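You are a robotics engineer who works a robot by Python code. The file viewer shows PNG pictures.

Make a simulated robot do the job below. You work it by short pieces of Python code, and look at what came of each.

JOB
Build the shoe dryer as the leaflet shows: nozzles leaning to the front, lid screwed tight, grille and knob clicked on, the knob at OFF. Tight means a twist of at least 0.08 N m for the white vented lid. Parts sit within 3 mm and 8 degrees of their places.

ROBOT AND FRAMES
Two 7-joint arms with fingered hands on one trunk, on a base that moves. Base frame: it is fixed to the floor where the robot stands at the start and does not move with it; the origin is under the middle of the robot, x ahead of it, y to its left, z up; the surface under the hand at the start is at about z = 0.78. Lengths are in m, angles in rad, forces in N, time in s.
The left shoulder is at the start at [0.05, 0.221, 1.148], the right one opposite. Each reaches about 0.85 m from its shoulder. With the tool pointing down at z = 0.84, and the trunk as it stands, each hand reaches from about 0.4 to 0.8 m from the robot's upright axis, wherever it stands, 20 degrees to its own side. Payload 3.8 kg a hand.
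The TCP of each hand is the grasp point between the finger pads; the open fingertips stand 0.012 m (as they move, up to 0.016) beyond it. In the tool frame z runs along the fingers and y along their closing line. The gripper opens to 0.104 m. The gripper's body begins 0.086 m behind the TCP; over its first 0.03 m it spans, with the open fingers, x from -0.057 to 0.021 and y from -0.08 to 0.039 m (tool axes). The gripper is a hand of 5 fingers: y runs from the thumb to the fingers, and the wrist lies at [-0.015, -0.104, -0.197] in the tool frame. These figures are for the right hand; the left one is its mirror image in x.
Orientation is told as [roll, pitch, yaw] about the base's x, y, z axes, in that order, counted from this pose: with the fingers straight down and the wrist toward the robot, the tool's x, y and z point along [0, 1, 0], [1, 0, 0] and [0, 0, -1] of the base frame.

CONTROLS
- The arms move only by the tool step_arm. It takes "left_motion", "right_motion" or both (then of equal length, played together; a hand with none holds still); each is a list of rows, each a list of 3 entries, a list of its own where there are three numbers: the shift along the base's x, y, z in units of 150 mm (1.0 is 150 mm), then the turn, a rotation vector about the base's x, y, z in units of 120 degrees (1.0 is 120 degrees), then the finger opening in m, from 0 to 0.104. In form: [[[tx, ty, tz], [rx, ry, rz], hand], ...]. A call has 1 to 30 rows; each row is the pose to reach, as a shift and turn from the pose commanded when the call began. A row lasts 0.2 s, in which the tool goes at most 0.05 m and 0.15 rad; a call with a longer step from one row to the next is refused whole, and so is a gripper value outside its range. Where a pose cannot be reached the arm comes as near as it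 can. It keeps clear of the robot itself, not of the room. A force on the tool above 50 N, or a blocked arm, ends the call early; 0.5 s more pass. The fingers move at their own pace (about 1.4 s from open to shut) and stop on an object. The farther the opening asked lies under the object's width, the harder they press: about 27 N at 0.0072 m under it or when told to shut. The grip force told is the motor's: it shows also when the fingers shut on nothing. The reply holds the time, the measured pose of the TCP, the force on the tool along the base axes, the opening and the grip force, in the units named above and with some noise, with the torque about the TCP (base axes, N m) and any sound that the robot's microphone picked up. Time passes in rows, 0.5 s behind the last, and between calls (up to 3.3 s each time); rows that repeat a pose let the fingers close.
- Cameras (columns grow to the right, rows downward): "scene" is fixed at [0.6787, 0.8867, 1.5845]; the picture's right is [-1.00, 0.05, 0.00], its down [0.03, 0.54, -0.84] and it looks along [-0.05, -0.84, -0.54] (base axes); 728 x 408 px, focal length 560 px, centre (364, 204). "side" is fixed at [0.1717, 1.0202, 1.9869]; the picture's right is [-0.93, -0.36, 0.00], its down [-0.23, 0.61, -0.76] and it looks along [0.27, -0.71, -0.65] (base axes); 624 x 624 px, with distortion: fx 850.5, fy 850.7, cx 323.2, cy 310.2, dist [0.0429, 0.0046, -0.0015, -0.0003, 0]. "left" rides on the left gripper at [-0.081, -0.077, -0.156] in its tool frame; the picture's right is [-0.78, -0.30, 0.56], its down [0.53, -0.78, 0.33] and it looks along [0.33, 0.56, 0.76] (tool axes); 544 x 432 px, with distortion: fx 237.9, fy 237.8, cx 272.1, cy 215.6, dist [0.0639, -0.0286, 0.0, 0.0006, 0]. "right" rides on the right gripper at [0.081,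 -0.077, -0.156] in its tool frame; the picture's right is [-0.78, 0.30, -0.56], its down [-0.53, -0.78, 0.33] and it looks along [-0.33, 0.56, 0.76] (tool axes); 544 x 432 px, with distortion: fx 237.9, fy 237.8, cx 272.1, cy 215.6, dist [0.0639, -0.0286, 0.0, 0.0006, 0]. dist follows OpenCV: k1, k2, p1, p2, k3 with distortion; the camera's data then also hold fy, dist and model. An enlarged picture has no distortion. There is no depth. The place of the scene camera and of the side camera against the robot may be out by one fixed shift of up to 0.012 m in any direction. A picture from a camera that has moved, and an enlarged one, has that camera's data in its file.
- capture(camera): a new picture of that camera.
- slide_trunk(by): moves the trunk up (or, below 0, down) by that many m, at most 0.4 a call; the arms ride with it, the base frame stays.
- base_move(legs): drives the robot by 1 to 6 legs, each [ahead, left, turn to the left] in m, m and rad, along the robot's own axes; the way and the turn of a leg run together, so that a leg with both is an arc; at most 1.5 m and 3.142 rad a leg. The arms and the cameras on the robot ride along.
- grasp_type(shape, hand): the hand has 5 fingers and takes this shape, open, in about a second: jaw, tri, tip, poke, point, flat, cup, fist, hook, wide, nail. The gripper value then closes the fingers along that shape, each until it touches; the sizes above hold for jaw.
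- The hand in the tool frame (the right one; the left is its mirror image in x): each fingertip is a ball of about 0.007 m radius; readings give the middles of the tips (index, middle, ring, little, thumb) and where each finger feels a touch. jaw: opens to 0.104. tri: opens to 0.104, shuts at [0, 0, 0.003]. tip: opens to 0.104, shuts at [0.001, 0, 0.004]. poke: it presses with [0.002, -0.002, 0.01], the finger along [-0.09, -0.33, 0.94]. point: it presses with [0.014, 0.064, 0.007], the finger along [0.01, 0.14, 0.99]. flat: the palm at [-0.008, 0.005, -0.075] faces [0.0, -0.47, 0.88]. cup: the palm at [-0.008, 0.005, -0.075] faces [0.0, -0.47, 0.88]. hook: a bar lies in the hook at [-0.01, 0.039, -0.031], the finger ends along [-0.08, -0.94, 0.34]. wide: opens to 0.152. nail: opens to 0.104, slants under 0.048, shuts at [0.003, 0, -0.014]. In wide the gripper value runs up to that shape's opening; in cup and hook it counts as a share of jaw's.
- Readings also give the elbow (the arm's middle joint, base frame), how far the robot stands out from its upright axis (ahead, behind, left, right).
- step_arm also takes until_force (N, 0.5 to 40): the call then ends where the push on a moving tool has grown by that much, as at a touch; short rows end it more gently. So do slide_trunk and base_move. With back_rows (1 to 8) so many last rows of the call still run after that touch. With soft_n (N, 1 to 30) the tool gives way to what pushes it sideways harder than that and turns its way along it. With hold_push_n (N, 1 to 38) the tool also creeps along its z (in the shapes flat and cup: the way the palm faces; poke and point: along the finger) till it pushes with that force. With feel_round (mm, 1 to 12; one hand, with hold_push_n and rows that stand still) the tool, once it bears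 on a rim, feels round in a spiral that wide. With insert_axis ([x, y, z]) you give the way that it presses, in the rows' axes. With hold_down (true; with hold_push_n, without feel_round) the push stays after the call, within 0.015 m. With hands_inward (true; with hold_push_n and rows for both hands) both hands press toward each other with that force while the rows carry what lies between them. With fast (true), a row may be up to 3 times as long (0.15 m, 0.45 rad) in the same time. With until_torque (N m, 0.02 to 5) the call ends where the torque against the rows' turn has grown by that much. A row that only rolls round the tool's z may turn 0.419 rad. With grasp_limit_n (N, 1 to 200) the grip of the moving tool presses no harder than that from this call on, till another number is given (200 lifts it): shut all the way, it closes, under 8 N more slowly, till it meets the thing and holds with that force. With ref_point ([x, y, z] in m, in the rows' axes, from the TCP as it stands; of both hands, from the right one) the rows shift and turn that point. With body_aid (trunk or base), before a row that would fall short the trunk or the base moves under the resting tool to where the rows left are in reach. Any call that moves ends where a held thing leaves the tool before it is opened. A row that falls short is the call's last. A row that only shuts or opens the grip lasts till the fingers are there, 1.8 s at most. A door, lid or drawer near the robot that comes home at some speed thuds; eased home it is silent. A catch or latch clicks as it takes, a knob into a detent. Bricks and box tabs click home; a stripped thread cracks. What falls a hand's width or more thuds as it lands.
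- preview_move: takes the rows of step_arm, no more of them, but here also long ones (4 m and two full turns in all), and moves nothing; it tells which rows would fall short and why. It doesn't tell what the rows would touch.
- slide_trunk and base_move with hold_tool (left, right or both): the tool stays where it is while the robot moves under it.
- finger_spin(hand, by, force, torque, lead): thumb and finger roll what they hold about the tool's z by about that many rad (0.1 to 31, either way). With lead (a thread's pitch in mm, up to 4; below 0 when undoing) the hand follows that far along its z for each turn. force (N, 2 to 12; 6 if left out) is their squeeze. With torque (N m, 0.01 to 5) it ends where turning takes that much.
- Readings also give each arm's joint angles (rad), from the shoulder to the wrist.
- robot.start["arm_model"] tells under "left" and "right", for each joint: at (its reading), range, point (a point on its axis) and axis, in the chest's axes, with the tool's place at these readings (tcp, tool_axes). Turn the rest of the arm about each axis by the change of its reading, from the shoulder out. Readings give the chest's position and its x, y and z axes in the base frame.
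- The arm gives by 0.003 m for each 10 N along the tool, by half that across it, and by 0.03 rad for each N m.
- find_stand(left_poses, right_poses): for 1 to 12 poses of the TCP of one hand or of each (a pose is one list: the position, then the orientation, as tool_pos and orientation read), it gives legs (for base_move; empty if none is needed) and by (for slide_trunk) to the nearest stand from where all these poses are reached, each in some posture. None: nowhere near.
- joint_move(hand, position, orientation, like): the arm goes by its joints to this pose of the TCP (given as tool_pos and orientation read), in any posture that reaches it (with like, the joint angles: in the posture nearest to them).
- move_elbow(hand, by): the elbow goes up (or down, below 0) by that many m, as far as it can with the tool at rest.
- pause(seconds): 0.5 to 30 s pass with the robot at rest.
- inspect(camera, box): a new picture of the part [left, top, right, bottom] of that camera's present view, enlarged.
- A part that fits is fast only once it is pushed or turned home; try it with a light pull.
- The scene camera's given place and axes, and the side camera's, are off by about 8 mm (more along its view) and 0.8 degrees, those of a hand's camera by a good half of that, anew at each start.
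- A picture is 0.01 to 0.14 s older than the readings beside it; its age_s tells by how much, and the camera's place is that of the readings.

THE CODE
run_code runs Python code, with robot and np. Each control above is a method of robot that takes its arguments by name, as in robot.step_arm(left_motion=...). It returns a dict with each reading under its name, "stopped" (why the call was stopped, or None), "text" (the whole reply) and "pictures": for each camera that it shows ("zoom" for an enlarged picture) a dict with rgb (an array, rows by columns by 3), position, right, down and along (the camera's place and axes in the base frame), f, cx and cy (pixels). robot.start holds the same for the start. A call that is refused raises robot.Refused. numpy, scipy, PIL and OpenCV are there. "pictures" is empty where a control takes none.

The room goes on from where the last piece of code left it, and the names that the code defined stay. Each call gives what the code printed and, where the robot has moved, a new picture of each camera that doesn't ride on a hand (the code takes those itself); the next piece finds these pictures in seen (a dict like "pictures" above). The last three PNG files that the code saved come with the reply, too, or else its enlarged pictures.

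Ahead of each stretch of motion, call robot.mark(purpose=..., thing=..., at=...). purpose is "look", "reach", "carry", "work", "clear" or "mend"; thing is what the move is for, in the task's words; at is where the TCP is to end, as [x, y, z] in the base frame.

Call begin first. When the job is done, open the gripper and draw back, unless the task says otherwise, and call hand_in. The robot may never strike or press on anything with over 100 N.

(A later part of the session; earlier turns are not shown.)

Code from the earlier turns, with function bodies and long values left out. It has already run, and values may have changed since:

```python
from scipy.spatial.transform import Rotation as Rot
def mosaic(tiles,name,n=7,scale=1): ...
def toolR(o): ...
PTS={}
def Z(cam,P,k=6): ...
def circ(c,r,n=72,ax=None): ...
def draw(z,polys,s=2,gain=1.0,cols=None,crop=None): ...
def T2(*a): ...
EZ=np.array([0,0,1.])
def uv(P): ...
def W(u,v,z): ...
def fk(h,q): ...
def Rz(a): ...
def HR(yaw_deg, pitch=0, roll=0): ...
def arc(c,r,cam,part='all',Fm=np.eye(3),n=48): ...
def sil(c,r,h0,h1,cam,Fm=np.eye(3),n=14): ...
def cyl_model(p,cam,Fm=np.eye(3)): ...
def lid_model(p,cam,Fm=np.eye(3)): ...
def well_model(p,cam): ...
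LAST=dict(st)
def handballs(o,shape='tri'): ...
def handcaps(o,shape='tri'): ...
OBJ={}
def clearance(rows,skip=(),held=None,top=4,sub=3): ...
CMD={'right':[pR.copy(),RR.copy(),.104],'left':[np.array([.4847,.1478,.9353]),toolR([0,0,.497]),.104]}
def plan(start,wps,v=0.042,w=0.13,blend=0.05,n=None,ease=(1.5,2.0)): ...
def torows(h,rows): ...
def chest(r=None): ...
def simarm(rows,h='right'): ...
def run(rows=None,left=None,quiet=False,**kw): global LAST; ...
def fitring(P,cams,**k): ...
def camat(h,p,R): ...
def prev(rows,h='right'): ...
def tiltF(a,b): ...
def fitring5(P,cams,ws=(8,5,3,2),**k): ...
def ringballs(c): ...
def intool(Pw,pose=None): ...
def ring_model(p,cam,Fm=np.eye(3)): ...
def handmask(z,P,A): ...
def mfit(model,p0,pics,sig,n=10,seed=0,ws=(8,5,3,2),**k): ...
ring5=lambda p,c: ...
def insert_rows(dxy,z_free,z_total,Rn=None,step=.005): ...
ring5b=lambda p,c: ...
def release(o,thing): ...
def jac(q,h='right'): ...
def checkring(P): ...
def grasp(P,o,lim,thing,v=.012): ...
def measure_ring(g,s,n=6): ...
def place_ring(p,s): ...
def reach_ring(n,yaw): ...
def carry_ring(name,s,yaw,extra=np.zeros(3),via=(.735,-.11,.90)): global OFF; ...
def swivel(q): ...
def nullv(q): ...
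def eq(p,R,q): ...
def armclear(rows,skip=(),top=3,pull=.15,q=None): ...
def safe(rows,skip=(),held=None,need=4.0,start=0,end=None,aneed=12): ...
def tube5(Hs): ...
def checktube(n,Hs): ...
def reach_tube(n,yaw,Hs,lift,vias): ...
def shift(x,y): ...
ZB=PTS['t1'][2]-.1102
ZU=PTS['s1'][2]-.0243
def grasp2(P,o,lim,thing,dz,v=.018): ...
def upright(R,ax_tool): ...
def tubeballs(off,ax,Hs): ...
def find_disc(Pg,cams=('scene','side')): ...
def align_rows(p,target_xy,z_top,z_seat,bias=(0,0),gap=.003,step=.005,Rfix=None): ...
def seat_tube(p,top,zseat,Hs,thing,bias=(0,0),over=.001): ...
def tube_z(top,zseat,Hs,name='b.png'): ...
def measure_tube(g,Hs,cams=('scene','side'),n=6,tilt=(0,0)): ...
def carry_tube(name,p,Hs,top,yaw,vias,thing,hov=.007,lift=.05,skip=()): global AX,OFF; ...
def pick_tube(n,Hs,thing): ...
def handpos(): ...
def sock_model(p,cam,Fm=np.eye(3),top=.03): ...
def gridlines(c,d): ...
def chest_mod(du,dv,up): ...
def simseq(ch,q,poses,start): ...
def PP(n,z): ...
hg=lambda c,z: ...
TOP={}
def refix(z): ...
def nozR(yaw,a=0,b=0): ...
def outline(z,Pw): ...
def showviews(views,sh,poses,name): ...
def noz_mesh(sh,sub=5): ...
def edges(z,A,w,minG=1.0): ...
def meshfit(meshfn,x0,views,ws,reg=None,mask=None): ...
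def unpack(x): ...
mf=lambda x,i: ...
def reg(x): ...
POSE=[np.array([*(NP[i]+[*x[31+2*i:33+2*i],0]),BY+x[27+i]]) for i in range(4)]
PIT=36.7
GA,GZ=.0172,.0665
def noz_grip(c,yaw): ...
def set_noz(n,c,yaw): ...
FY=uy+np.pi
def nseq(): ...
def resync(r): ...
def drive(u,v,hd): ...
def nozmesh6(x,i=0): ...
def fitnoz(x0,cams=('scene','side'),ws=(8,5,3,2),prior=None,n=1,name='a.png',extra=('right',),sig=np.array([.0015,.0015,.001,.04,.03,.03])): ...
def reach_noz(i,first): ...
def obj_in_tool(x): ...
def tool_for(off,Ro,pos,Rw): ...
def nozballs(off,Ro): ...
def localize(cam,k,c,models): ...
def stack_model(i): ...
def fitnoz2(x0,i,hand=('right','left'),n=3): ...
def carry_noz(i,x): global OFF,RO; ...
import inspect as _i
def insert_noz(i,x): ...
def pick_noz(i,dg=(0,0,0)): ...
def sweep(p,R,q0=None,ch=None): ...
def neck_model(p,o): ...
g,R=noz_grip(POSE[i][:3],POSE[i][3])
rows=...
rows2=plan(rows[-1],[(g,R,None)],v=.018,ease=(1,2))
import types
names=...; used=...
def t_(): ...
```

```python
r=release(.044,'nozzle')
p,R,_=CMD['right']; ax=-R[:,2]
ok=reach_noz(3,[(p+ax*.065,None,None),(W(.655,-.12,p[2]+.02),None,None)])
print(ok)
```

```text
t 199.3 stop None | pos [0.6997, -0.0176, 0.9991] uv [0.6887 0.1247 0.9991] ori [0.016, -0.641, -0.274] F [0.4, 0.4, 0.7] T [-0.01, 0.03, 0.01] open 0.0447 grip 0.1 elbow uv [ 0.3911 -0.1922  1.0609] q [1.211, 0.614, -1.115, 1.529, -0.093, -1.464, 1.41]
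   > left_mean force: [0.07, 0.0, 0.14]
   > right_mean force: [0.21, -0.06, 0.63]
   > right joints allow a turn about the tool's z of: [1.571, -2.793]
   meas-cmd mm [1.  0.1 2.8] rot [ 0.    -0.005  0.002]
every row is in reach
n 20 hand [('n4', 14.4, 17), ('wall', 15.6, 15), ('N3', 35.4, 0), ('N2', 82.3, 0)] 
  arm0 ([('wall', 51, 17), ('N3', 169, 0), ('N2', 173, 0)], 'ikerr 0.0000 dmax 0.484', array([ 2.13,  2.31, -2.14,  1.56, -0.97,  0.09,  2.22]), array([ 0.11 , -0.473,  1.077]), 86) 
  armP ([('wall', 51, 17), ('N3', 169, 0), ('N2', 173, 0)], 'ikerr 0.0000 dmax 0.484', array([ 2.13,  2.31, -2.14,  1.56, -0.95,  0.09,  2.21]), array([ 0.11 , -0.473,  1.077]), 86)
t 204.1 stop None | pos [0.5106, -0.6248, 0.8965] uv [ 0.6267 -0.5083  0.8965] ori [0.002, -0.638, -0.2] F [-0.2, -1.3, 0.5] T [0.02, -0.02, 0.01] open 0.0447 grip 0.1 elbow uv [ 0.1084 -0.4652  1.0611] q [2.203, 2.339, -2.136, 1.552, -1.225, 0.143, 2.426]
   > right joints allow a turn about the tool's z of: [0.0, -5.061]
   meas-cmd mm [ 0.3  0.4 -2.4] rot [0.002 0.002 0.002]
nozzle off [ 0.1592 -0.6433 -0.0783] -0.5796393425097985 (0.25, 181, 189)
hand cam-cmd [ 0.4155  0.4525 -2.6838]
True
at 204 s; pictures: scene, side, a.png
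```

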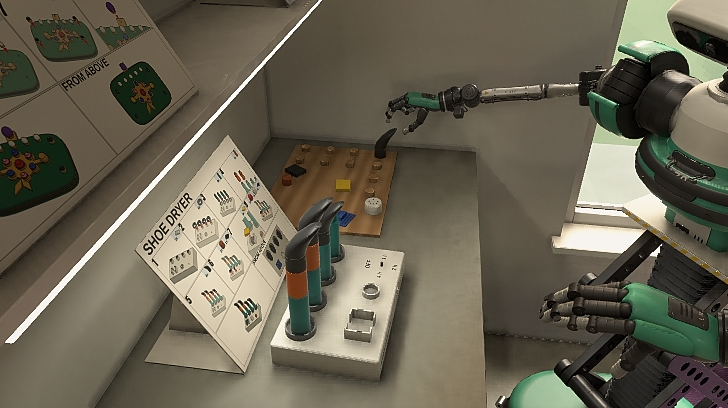

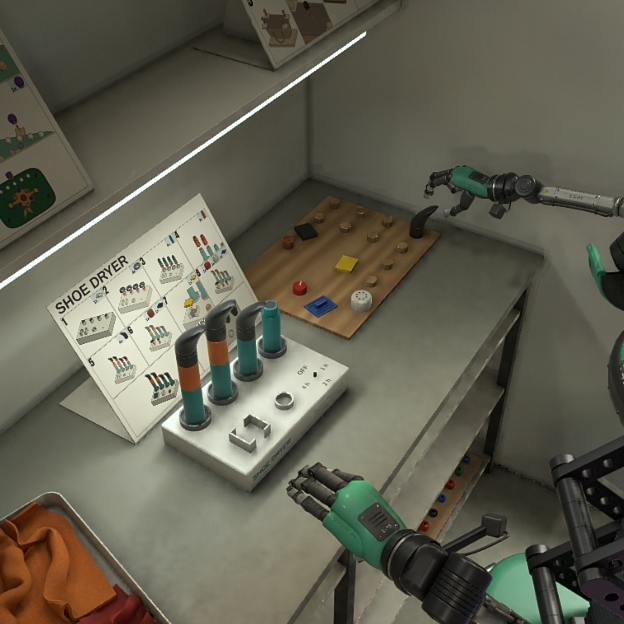

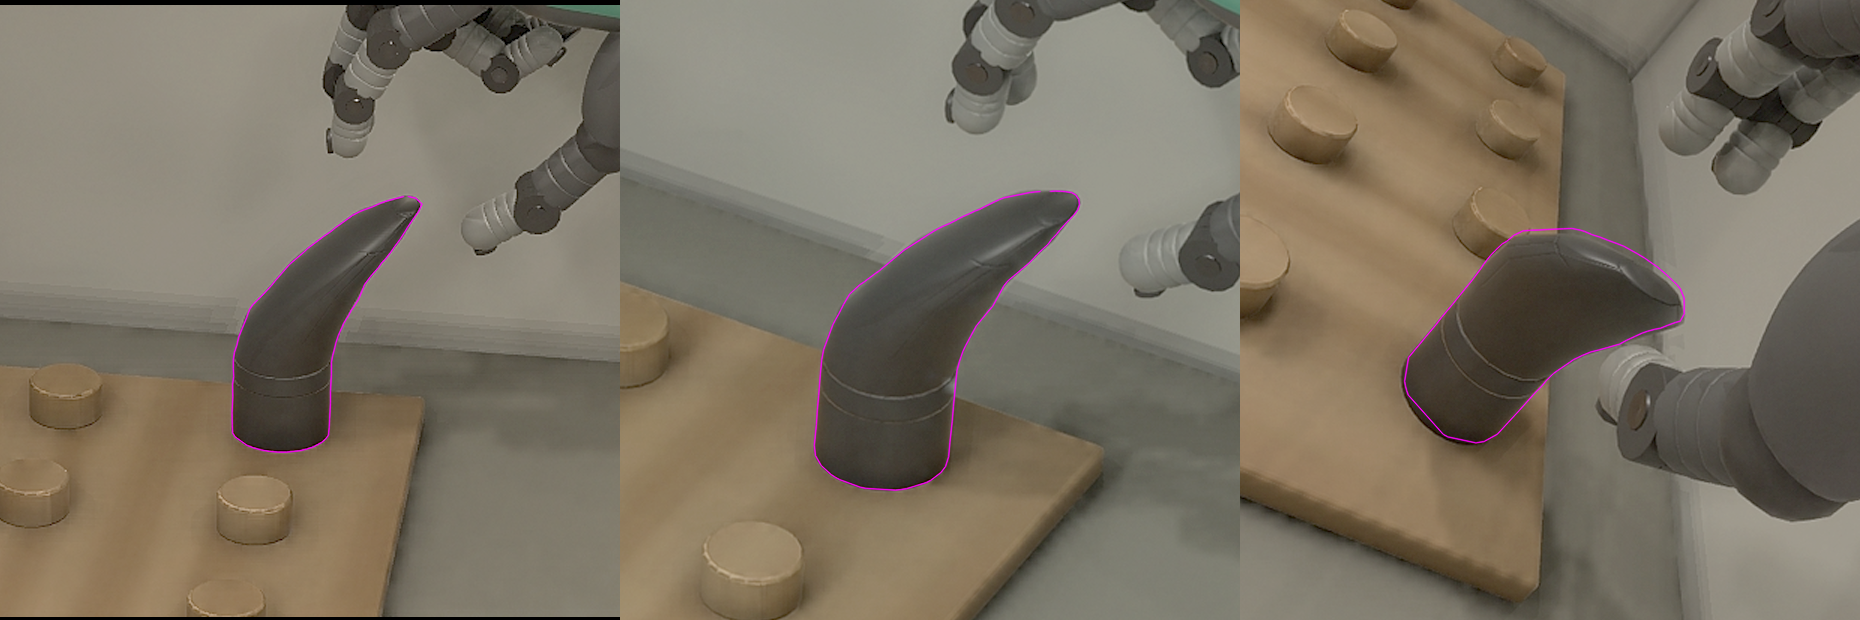

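```python
APX={'cart':[0.829,-0.479,ZB+.01],'blk':[0.809,-0.544,ZB+.005],'yel':[0.673,-0.456,ZB+.005],'grille':[0.677,-0.299,ZB+.005],'lid':[0.596,-0.333,ZB+.014],'knob':[0.739,-0.331,ZB+.009]}
PZ={n:[Z(k,np.array(c),6) for k in ('scene','side')] for n,c in APX.items()}
mosaic([draw(z,[],s=2,gain=1.6,crop=(np.array(APX[n]),480)) for n in APX for z in PZ[n]],'a.png',4)
APT={'tray':[0.648,0.127,ZU+.01],'well':[0.6235,0.030,ZU+.006],'shaft':[0.596,-0.056,ZU+.005]}
PZ.update({n:[Z(k,np.array(c),6) for k in ('scene','side','left')] for n,c in APT.items()})
mosaic([draw(z,[],s=1.5,gain=1.0,crop=(np.array(APT[n]),560)) for n in APT for z in PZ[n]],'b.png',3)
print({k:PTS[k] for k in ['lid','km','km2','g1','g2','g3','g4','well','shaft','trA','trB','trC','trD']}); print(list(OBJ))
```

```text
{'lid': array([ 0.5969, -0.3351,  0.818 ]), 'km': array([ 0.7398, -0.3337,  0.8067]), 'km2': array([ 0.7422, -0.347 ,  0.807 ]), 'g1': array([ 0.6721, -0.2712,  0.7939]), 'g2': array([ 0.6507, -0.311 ,  0.7939]), 'g3': array([ 0.704 , -0.2883,  0.7939]), 'g4': array([ 0.6825, -0.3282,  0.7939]), 'well': array([0.623 , 0.0296, 0.846 ]), 'shaft': array([ 0.5959, -0.0558,  0.8447]), 'trA': array([0.6633, 0.0942, 0.8576]), 'trB': array([0.6169, 0.1059, 0.8576]), 'trC': array([0.6314, 0.1597, 0.8576]), 'trD': array([0.6778, 0.1483, 0.8576])}
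['n4', 'knob', 'cart', 'lid', 'well', 'shaft', 'yel', 'blk', 'grille', 'tray', 'ring1', 'ring2', 'ring3', 'ring4', 'peg_t1', 'T1', 'peg_t2', 'T2', 'peg_t3', 'T3', 'peg_t4', 'T4', 'peg_o1', 'O1', 'peg_o2', 'O2', 'peg_n0', 'N1', 'peg_n1', 'N2', 'peg_n2', 'N3']
at 204 s; pictures: a.png, b.png
```

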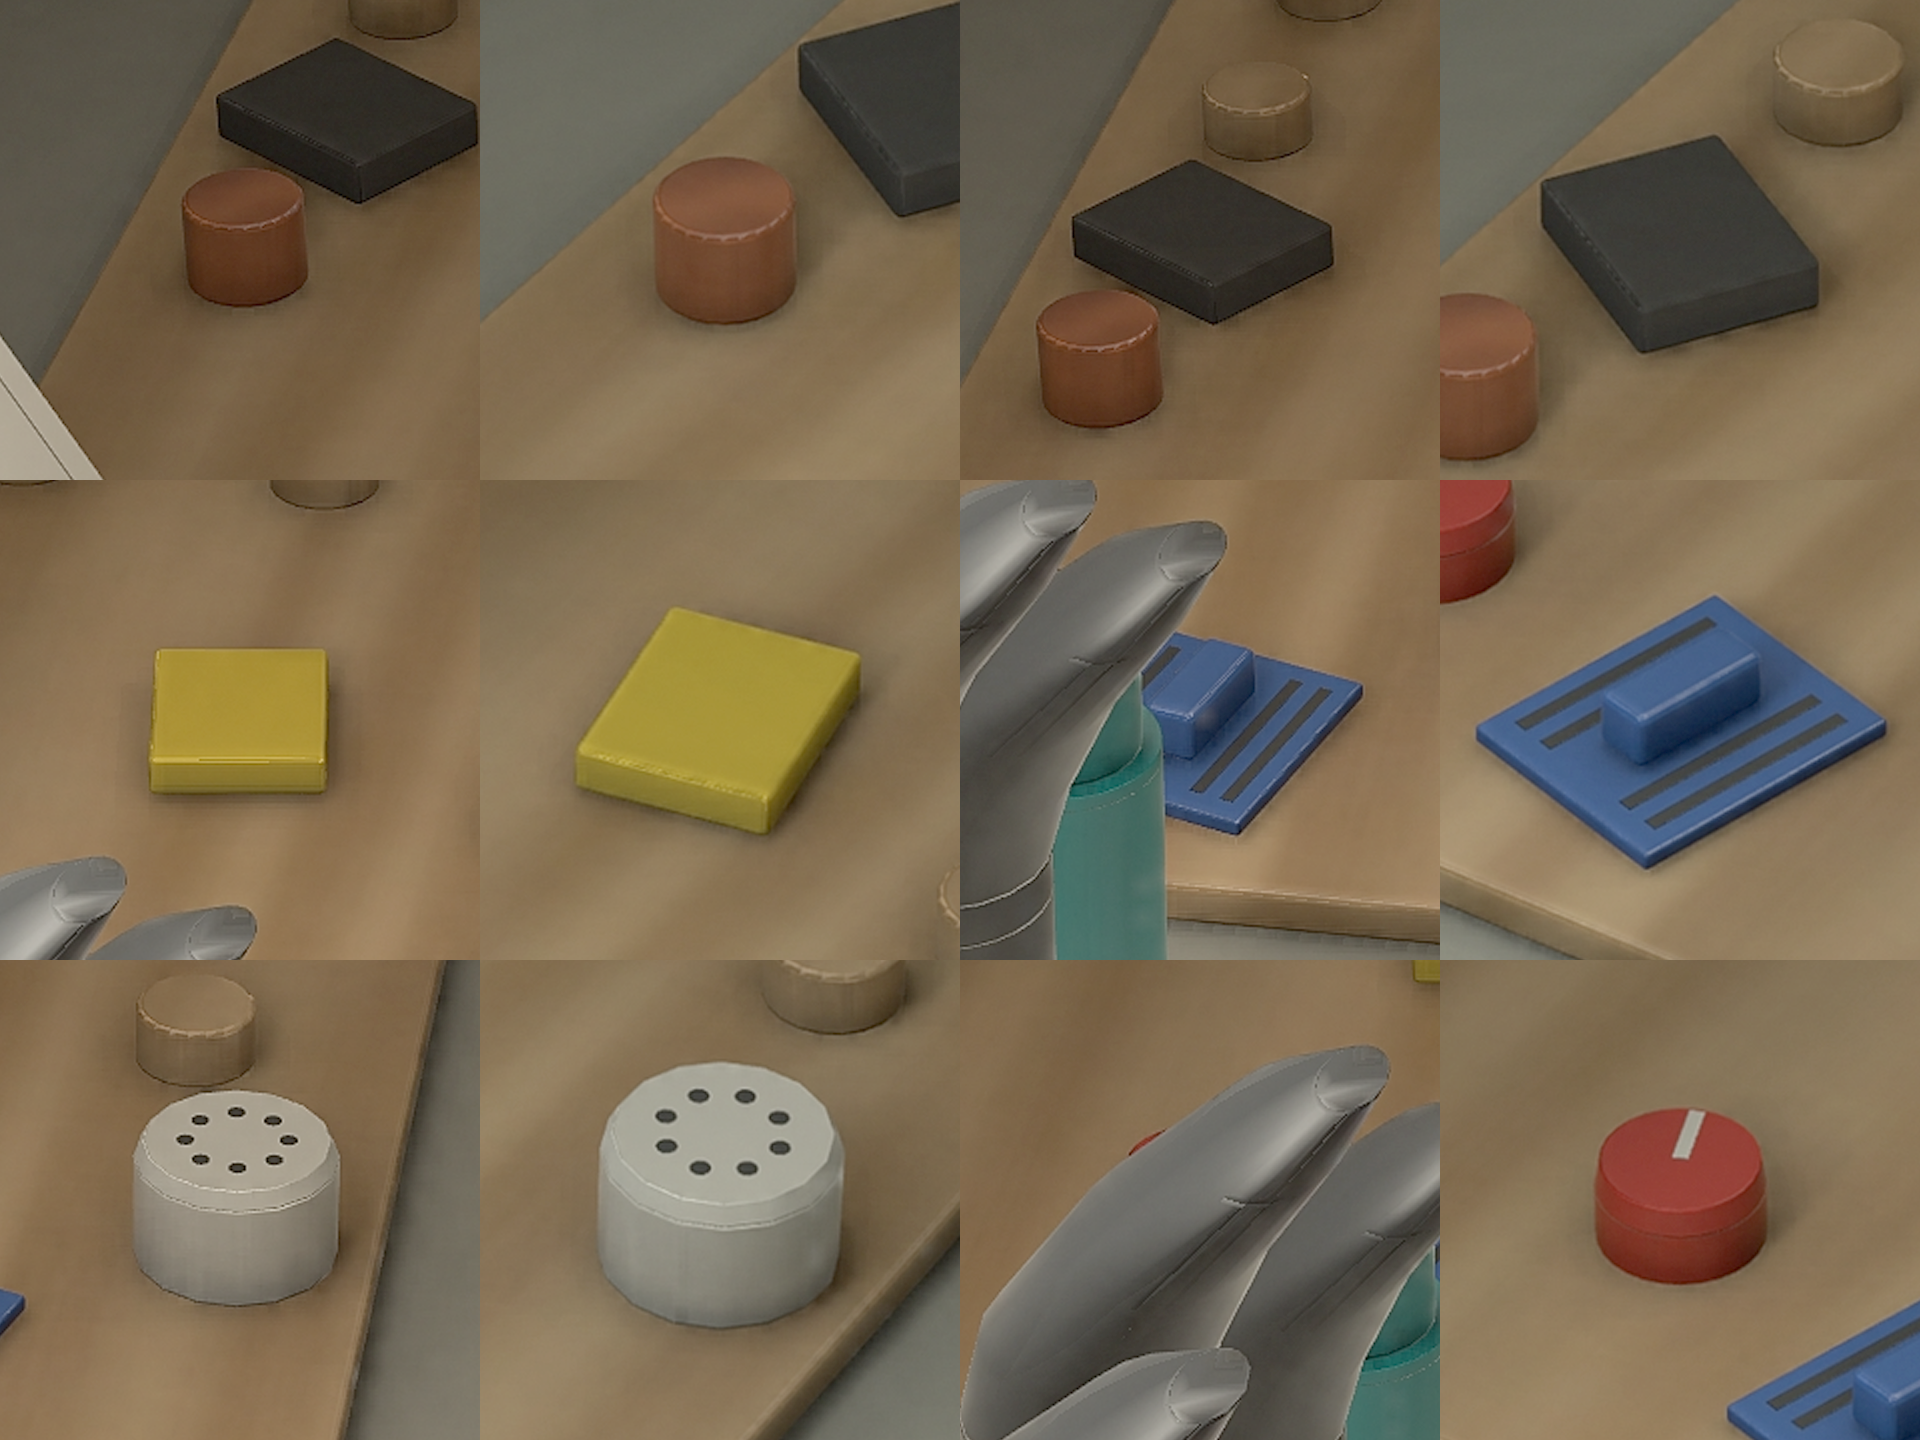

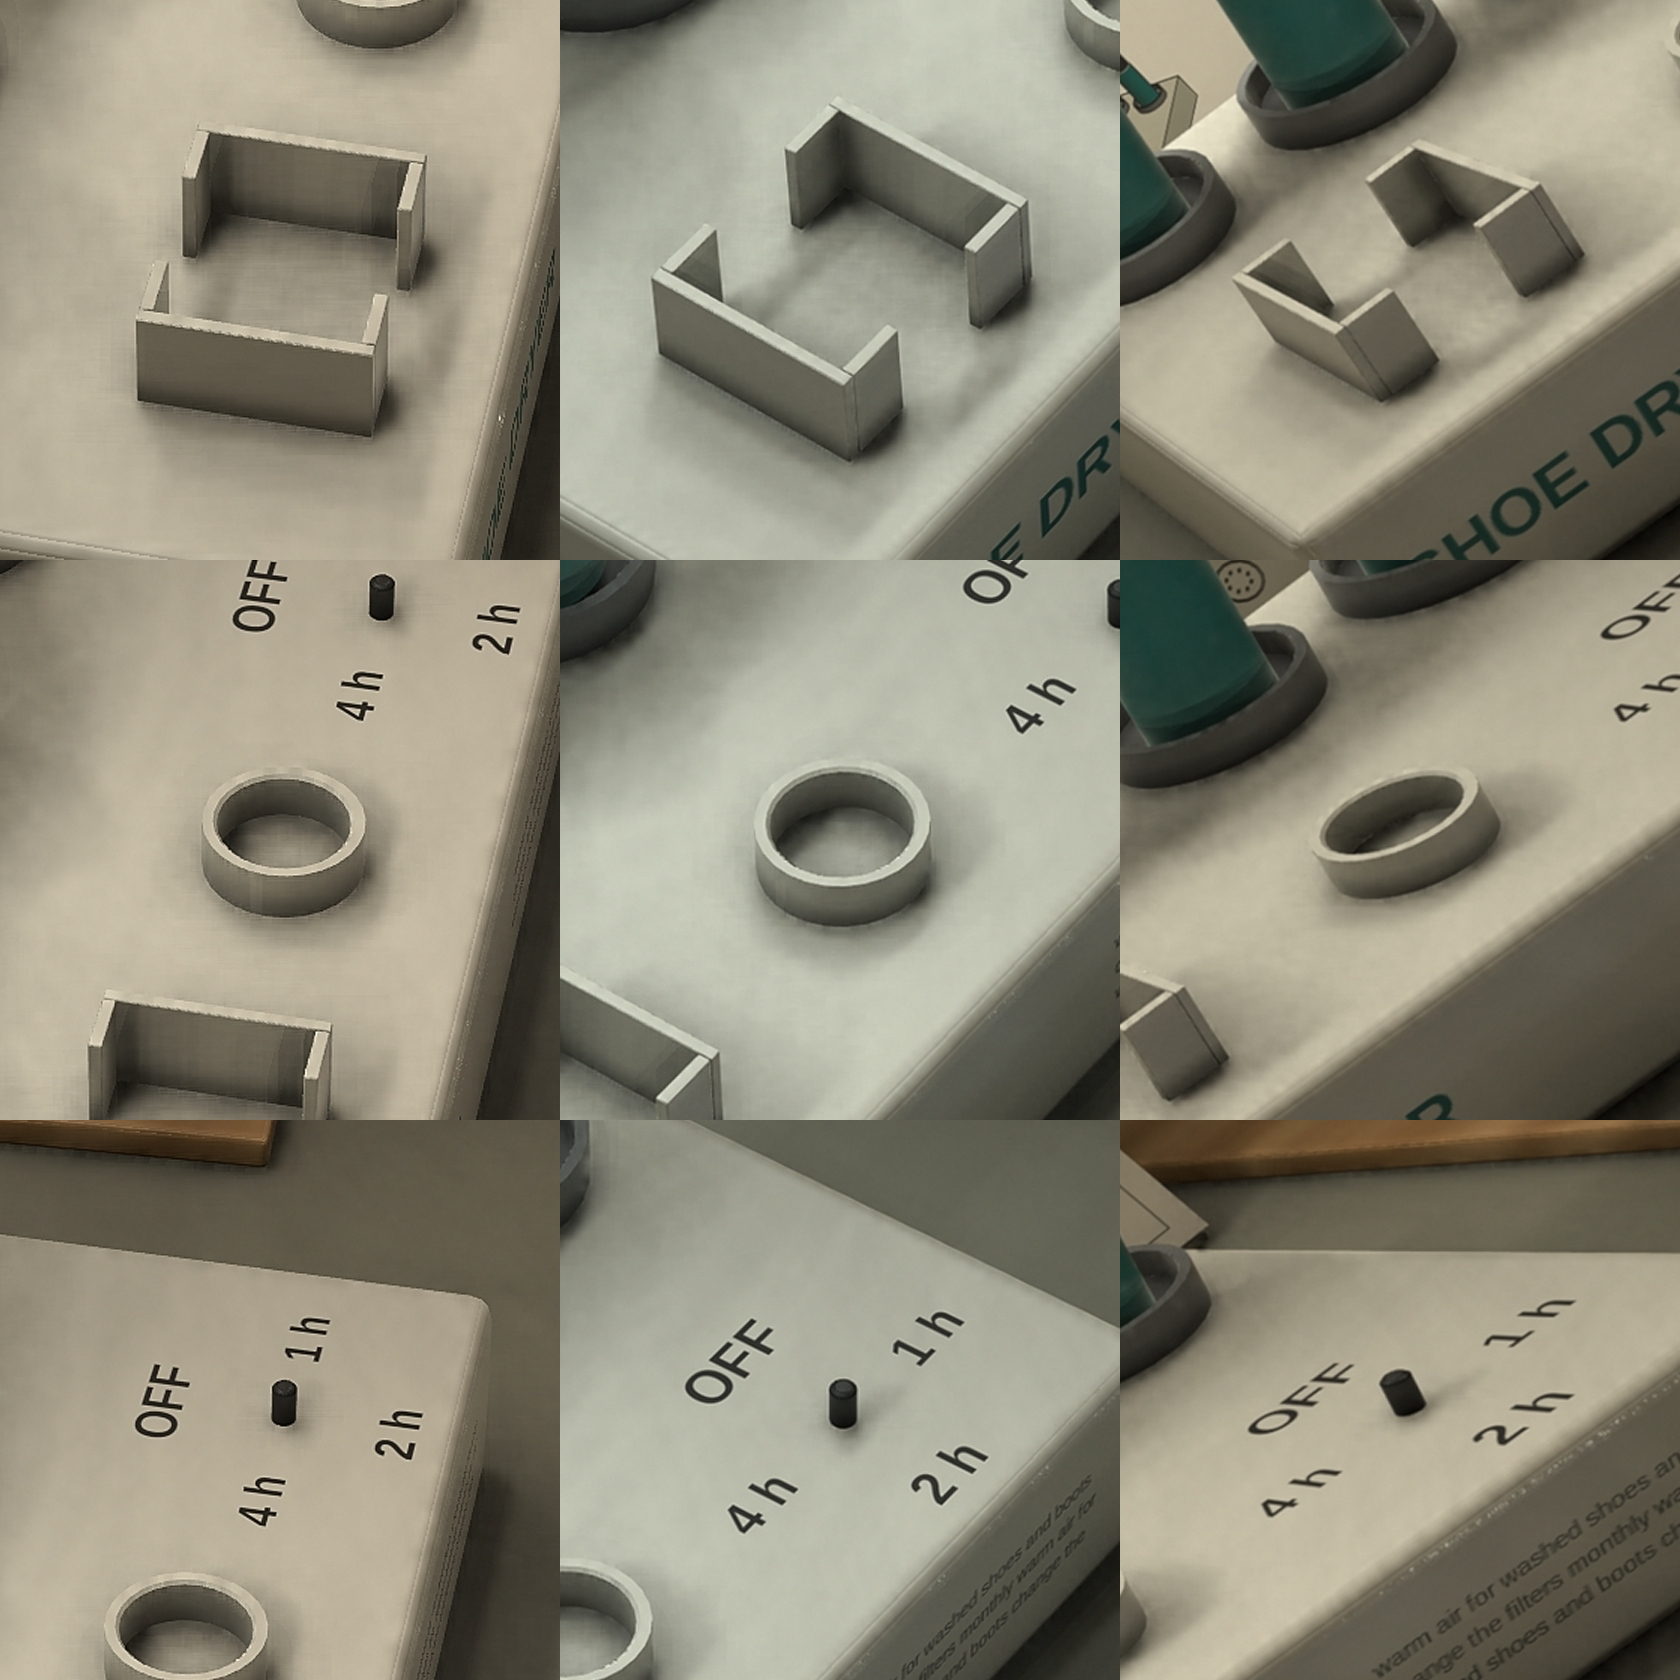

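```python
x,ok=pick_noz(3,np.array([0,-.0005,.002])); print(ok)
if ok: x,info=carry_noz(3,x)
```

```text
t 206.6 stop None | pos [0.5403, -0.6319, 0.8617] uv [ 0.6572 -0.5092  0.8617] ori [0.0, -0.638, -0.2] F [-1.0, 0.2, 1.6] T [-0.02, -0.02, 0.03] open 0.0162 grip 13.1 elbow uv [ 0.142  -0.4478  1.0243] q [2.482, 2.321, -2.276, 1.37, -1.189, 0.208, 2.234]
   > right_touch: [[0.0071, 0.0094, 0.0056], [-0.0076, 0.0092, 0.0055], -, -, [-0.0003, -0.0129, 0.0048]]
   > right joints allow a turn about the tool's z of: [3.665, -1.222]
   meas-cmd mm [ 0.7 -0.3  0.9] rot [0.001 0.002 0.001]
   tips [[0.0082, 0.0147, 0.0042], [-0.0087, 0.0142, 0.0037], [-0.025, -0.0069, -0.057], [-0.0363, -0.0074, -0.0626], [0.0, -0.0179, 0.003]]
held [ 2.1024 -1.3781 -0.1853] -0.08399826035013236 [0.0017 0.0063] (0.25, 163, 168)
True
every row is in reach
n 19 hand [('T4', 7.5, 16), ('wall', 29.0, 0), ('N3', 34.9, 16), ('T3', 45.1, 16)] 
  arm0 ([('wall', 50, 1), ('table', 154, 0), ('N3', 188, 18)], 'ikerr 0.0000 dmax 0.515', array([ 1.36,  0.92, -1.29,  1.78,  0.1 , -1.45,  1.48]), array([ 0.393, -0.274,  1.11 ]), 80) 
  armP ([('wall', 50, 1), ('table', 154, 0), ('N3', 188, 18)], 'ikerr 0.0000 dmax 0.515', array([ 1.29,  0.91, -1.2 ,  1.78,  0.06, -1.45,  1.43]), array([ 0.391, -0.273,  1.097]), 77)
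t 211.1 stop None | pos [0.6798, -0.0921, 1.0291] uv [0.6844 0.0477 1.0291] ori [0.002, -0.645, -0.245] F [-0.2, 0.3, -0.4] T [0.02, -0.02, 0.02] open 0.0152 grip 15.0 elbow uv [ 0.389  -0.2732  1.0918] q [1.243, 0.908, -1.141, 1.789, 0.049, -1.452, 1.41]
   > right_touch: [[0.0068, 0.0096, 0.0042], [-0.0083, 0.0104, 0.0051], -, -, [-0.0009, -0.0113, 0.0045]]
   > right joints allow a turn about the tool's z of: [1.047, -4.014]
   meas-cmd mm [-0.7 -1.8  1.5] rot [0.002 0.001 0.001]
  localize right [ 0.5647 -1.4061 -0.0179] (0.31, 45, 57)
  localize left [  9.0029 -10.5419  -3.1053] (0.57, 50, 64)
nozzle off mm [-1.8543 -1.0869  8.7993] yaw err deg 0.6 tilt [0.0067 0.0113] (0.47, 217, 250)
at 211 s; pictures: scene, side, a.png
```

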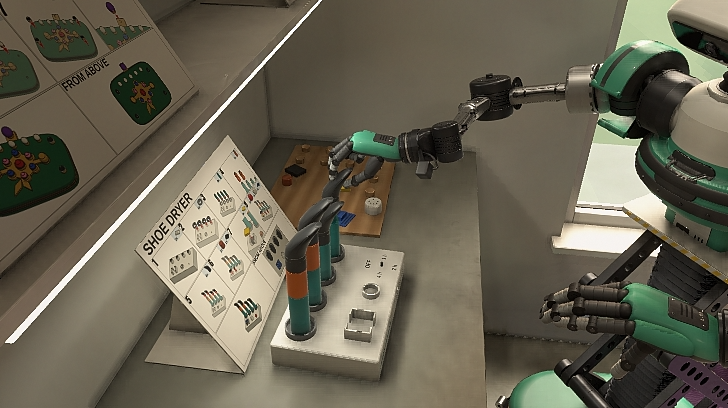

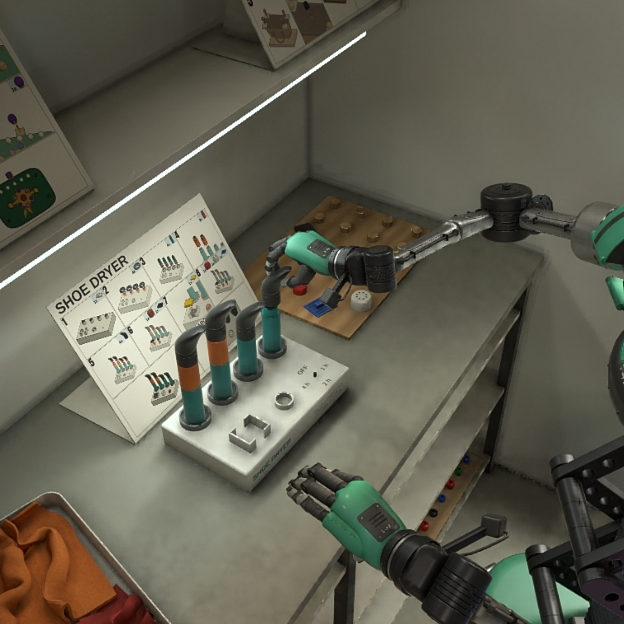

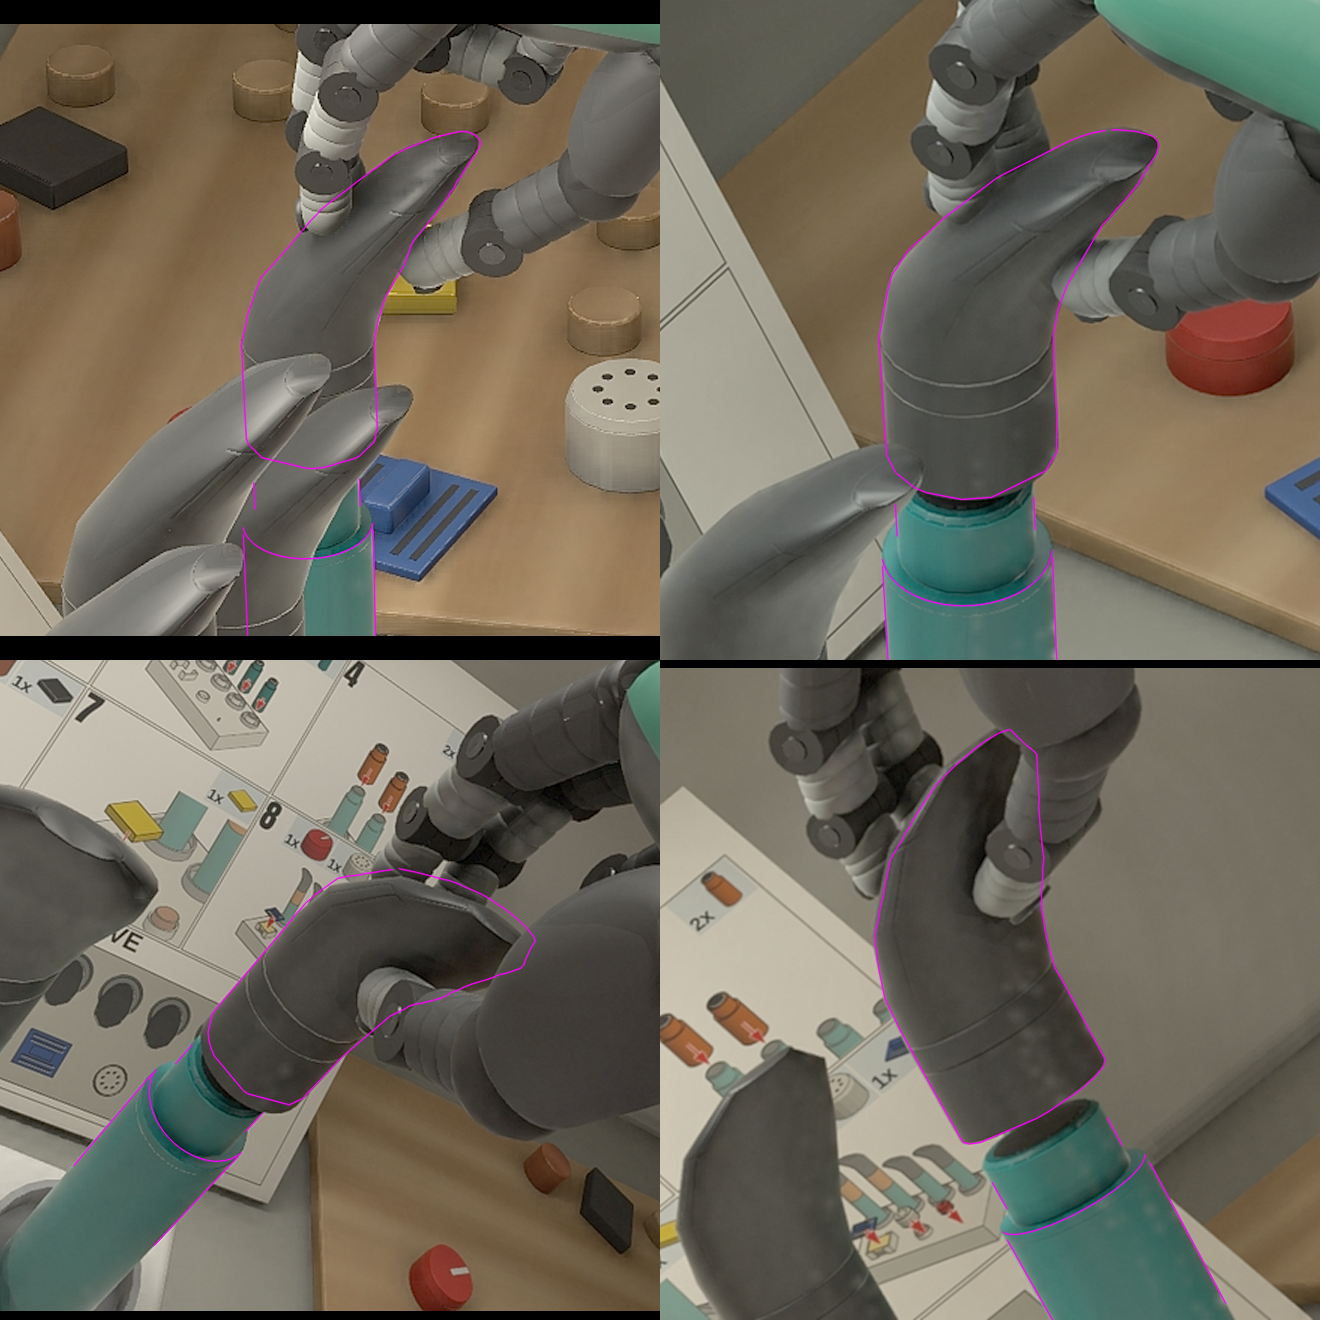

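```python
xb,infob=fitnoz2(x,4,hand=())
if np.linalg.norm(xb[:2]-x[:2])<.001:
    xm=(x+xb)/2
    r=insert_noz(3,xm)
    x1,info=fitnoz2([*(TOP[4]-[0,0,.02]),FY,0,0],4)
```

```text
nozzle off mm [-1.8051 -1.3739  8.474 ] yaw err deg 0.98 tilt [0.0038 0.0122] (0.39, 130, 141)
t 213.2 stop None | pos [0.6818, -0.0893, 1.0005] uv [0.6857 0.0508 1.0005] ori [-0.004, -0.667, -0.253] F [-0.8, -0.2, 4.9] T [0.02, 0.0, -0.02] open 0.0152 grip 15.8 elbow uv [ 0.3883 -0.2701  1.0798] q [1.194, 0.878, -1.168, 1.752, -0.033, -1.438, 1.468]
   > right_touch: [[0.0071, 0.0101, 0.0037], [-0.0077, 0.01, 0.0055], -, -, [-0.0012, -0.0113, 0.0035]]
   > right joints allow a turn about the tool's z of: [2.443, -4.189]
   meas-cmd mm [ 0.2 -0.8  3.8] rot [-0.002 -0.007  0.003]
  localize right [ 0.154   0.0113 -2.5044] (0.45, 43, 57)
  localize left [ 2.1441 -0.0256 -0.1623] (0.52, 41, 61)
nozzle off mm [  0.5732   0.0869 -20.1248] yaw err deg -0.16 tilt [-0.0056  0.0008] (0.49, 224, 254)
at 213 s; pictures: scene, side, a.png
```

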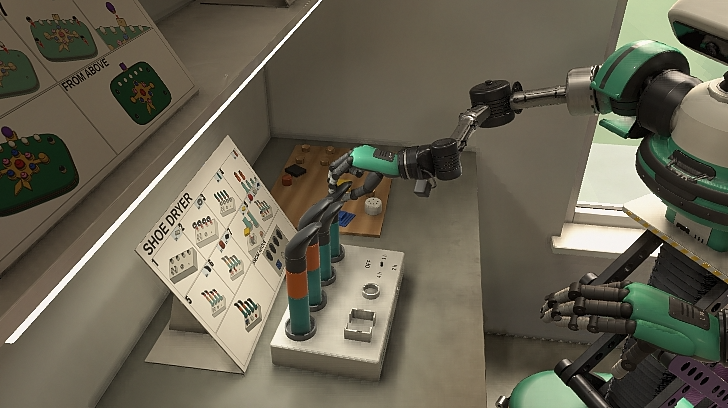

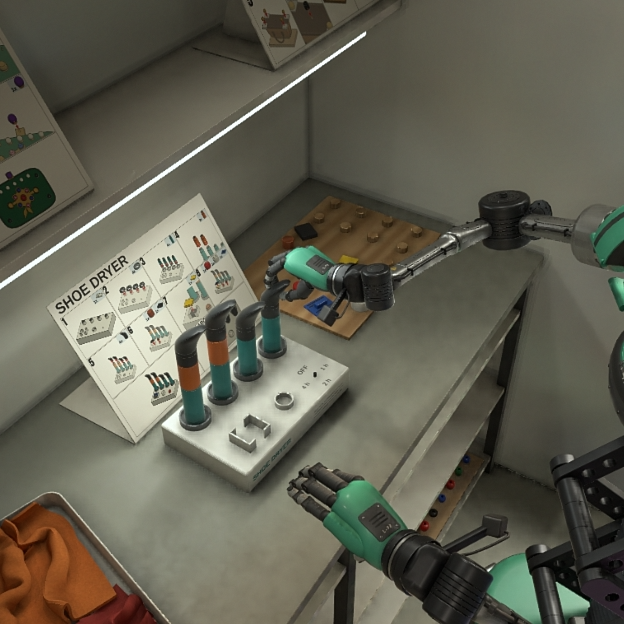

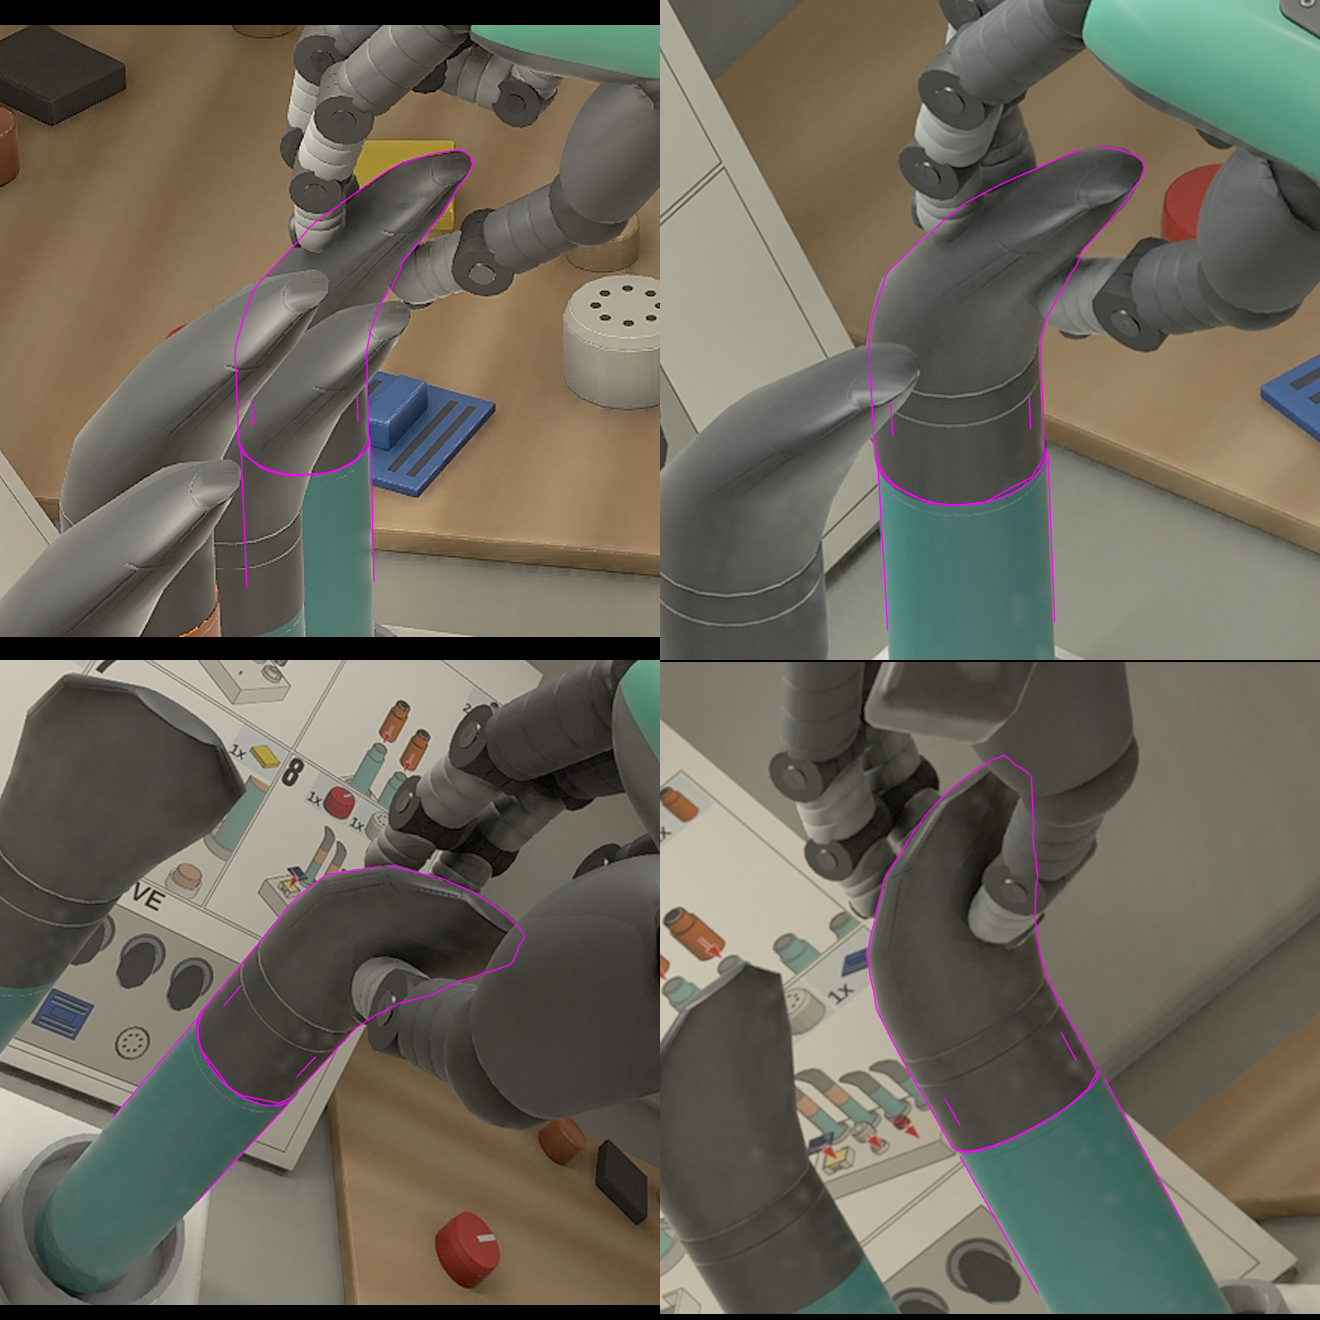

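```python
set_noz('N4',[*x1[:3]],x1[3])
def seg(a,b,n=10,m=.12): return a+(b-a)*np.linspace(m,1-m,n)[:,None]
def box_edges(c,Rb,L,Wd,H,cam,inner=True,bev=0.0,bottom=True,n=10):
    # c: centre of the bottom face; long axis = Rb[:,0]; bev: silhouettes lie this much inside at rounded edges
    h=np.array([L/2,Wd/2,H/2]); m=np.array(c)+Rb[:,2]*H/2; d=Rb.T@(cam-m); out=[]
    for k in range(3):
        i,j=[a for a in range(3) if a!=k]
        for si in (-1,1):
            for sj in (-1,1):
                vi=si*d[i]>h[i]; vj=sj*d[j]>h[j]
                if not(vi or vj) or (vi and vj and not inner): continue
                if not bottom and ((i==2 and si<0) or (j==2 and sj<0)): continue
                a=np.zeros(3);a[i]=si*(h[i]-bev);a[j]=sj*(h[j]-bev);b=a.copy();a[k]=-h[k];b[k]=h[k]
                out.append(seg(m+Rb@a,m+Rb@b,n=n if k<2 else 4,m=.12 if k<2 else .25))
    return out
def fixvis(f,p0):
    # keep the set of edges constant while fitting
    return f
def pad_model(p,cam): return box_edges(p[:3],Rz(p[3]),*p[4:7],cam,inner=False)
FIT={}; T_=[]
for n,yaw in (('blk',135.5),('yel',89)):
    p0=[*APX[n][:2],ZB,np.radians(yaw),.049,.040,.010]
    p,info,t=mfit(pad_model,p0,PZ[n],np.array([.001,.001,0,.01,0,0,0]),n=4,ws=(10,6,3,2),prior=[.01,.01,.0003,.2,.01,.01,.01],crop=480,s=2,gain=1.6); FIT[n]=p; T_+=t
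    print(n,np.round(p[:3],4),np.degrees(p[3]),p[4:]*1000,info)
p,info,t=mfit(cyl_model,[*APX['cart'][:2],ZB,.0138,.0215],PZ['cart'],np.array([.001,.001,0,0,0]),n=4,ws=(10,6,3,2),prior=[.01,.01,.0003,.01,.01],crop=480,s=2,gain=1.6); FIT['cart']=p; T_+=t; print('cart',p,info)
p,info,t=mfit(lid_model,[*PTS['lid'][:2],ZB,.022,.0235,.0205,.0285],PZ['lid'],np.array([.001,.001,0,0,0,0,0]),n=4,ws=(10,6,3,2),prior=[.01,.01,.0003,.01,.01,.01,.01],crop=480,s=2,gain=1.6); FIT['lid']=p; T_+=t; print('lid',p,info)
p,info,t=mfit(well_model,[*PTS['well'][:2],ZU,.018,.0147,.012],PZ['well'][:2],np.array([.001,.001,0,0,0,0]),n=4,ws=(8,5,3,2),prior=[.01,.01,.002,.01,.01,.01],crop=480,s=2,gain=1); FIT['well']=p; T_+=t; print('well',p,info)
def shaft_model(p,cam):
    c=np.array(p[:3]); r,H=p[3:5]; return [arc(c,r,cam,'near',n=20),*sil(c,r,.001,H-.001,cam,n=6),arc(c+H*EZ,r*.9,cam,'far',n=20)]
p,info,t=mfit(shaft_model,[*PTS['shaft'][:2],ZU,.003,.010],PZ['shaft'][:2],np.array([.0005,.0005,0,0,0]),n=4,ws=(6,4,3,2),prior=[.01,.01,.002,.01,.01],crop=480,s=4,gain=1); FIT['shaft']=p; T_+=t; print('shaft',p,info)
mosaic(T_,'a.png',4)
```

```text
blk [ 0.8084 -0.5414  0.7903] 136.07945373993013 [49.0515 39.1064 11.2503] (0.22, 102, 103)
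yel [ 0.6734 -0.4558  0.791 ] 88.31787690751099 [49.3898 39.0192  8.2109] (0.16, 102, 103)
cart [ 0.8278 -0.4775  0.7907  0.0137  0.0208] (0.25, 164, 173)
lid [ 0.597  -0.3352  0.7909  0.0219  0.0222  0.0201  0.0266] (0.27, 208, 220)
well [0.6231 0.0302 0.8347 0.0176 0.0147 0.0116] (0.26, 179, 208)
shaft [ 0.5954 -0.0556  0.8351  0.0029  0.0092] (0.22, 69, 69)
at 213 s; pictures: a.png
```

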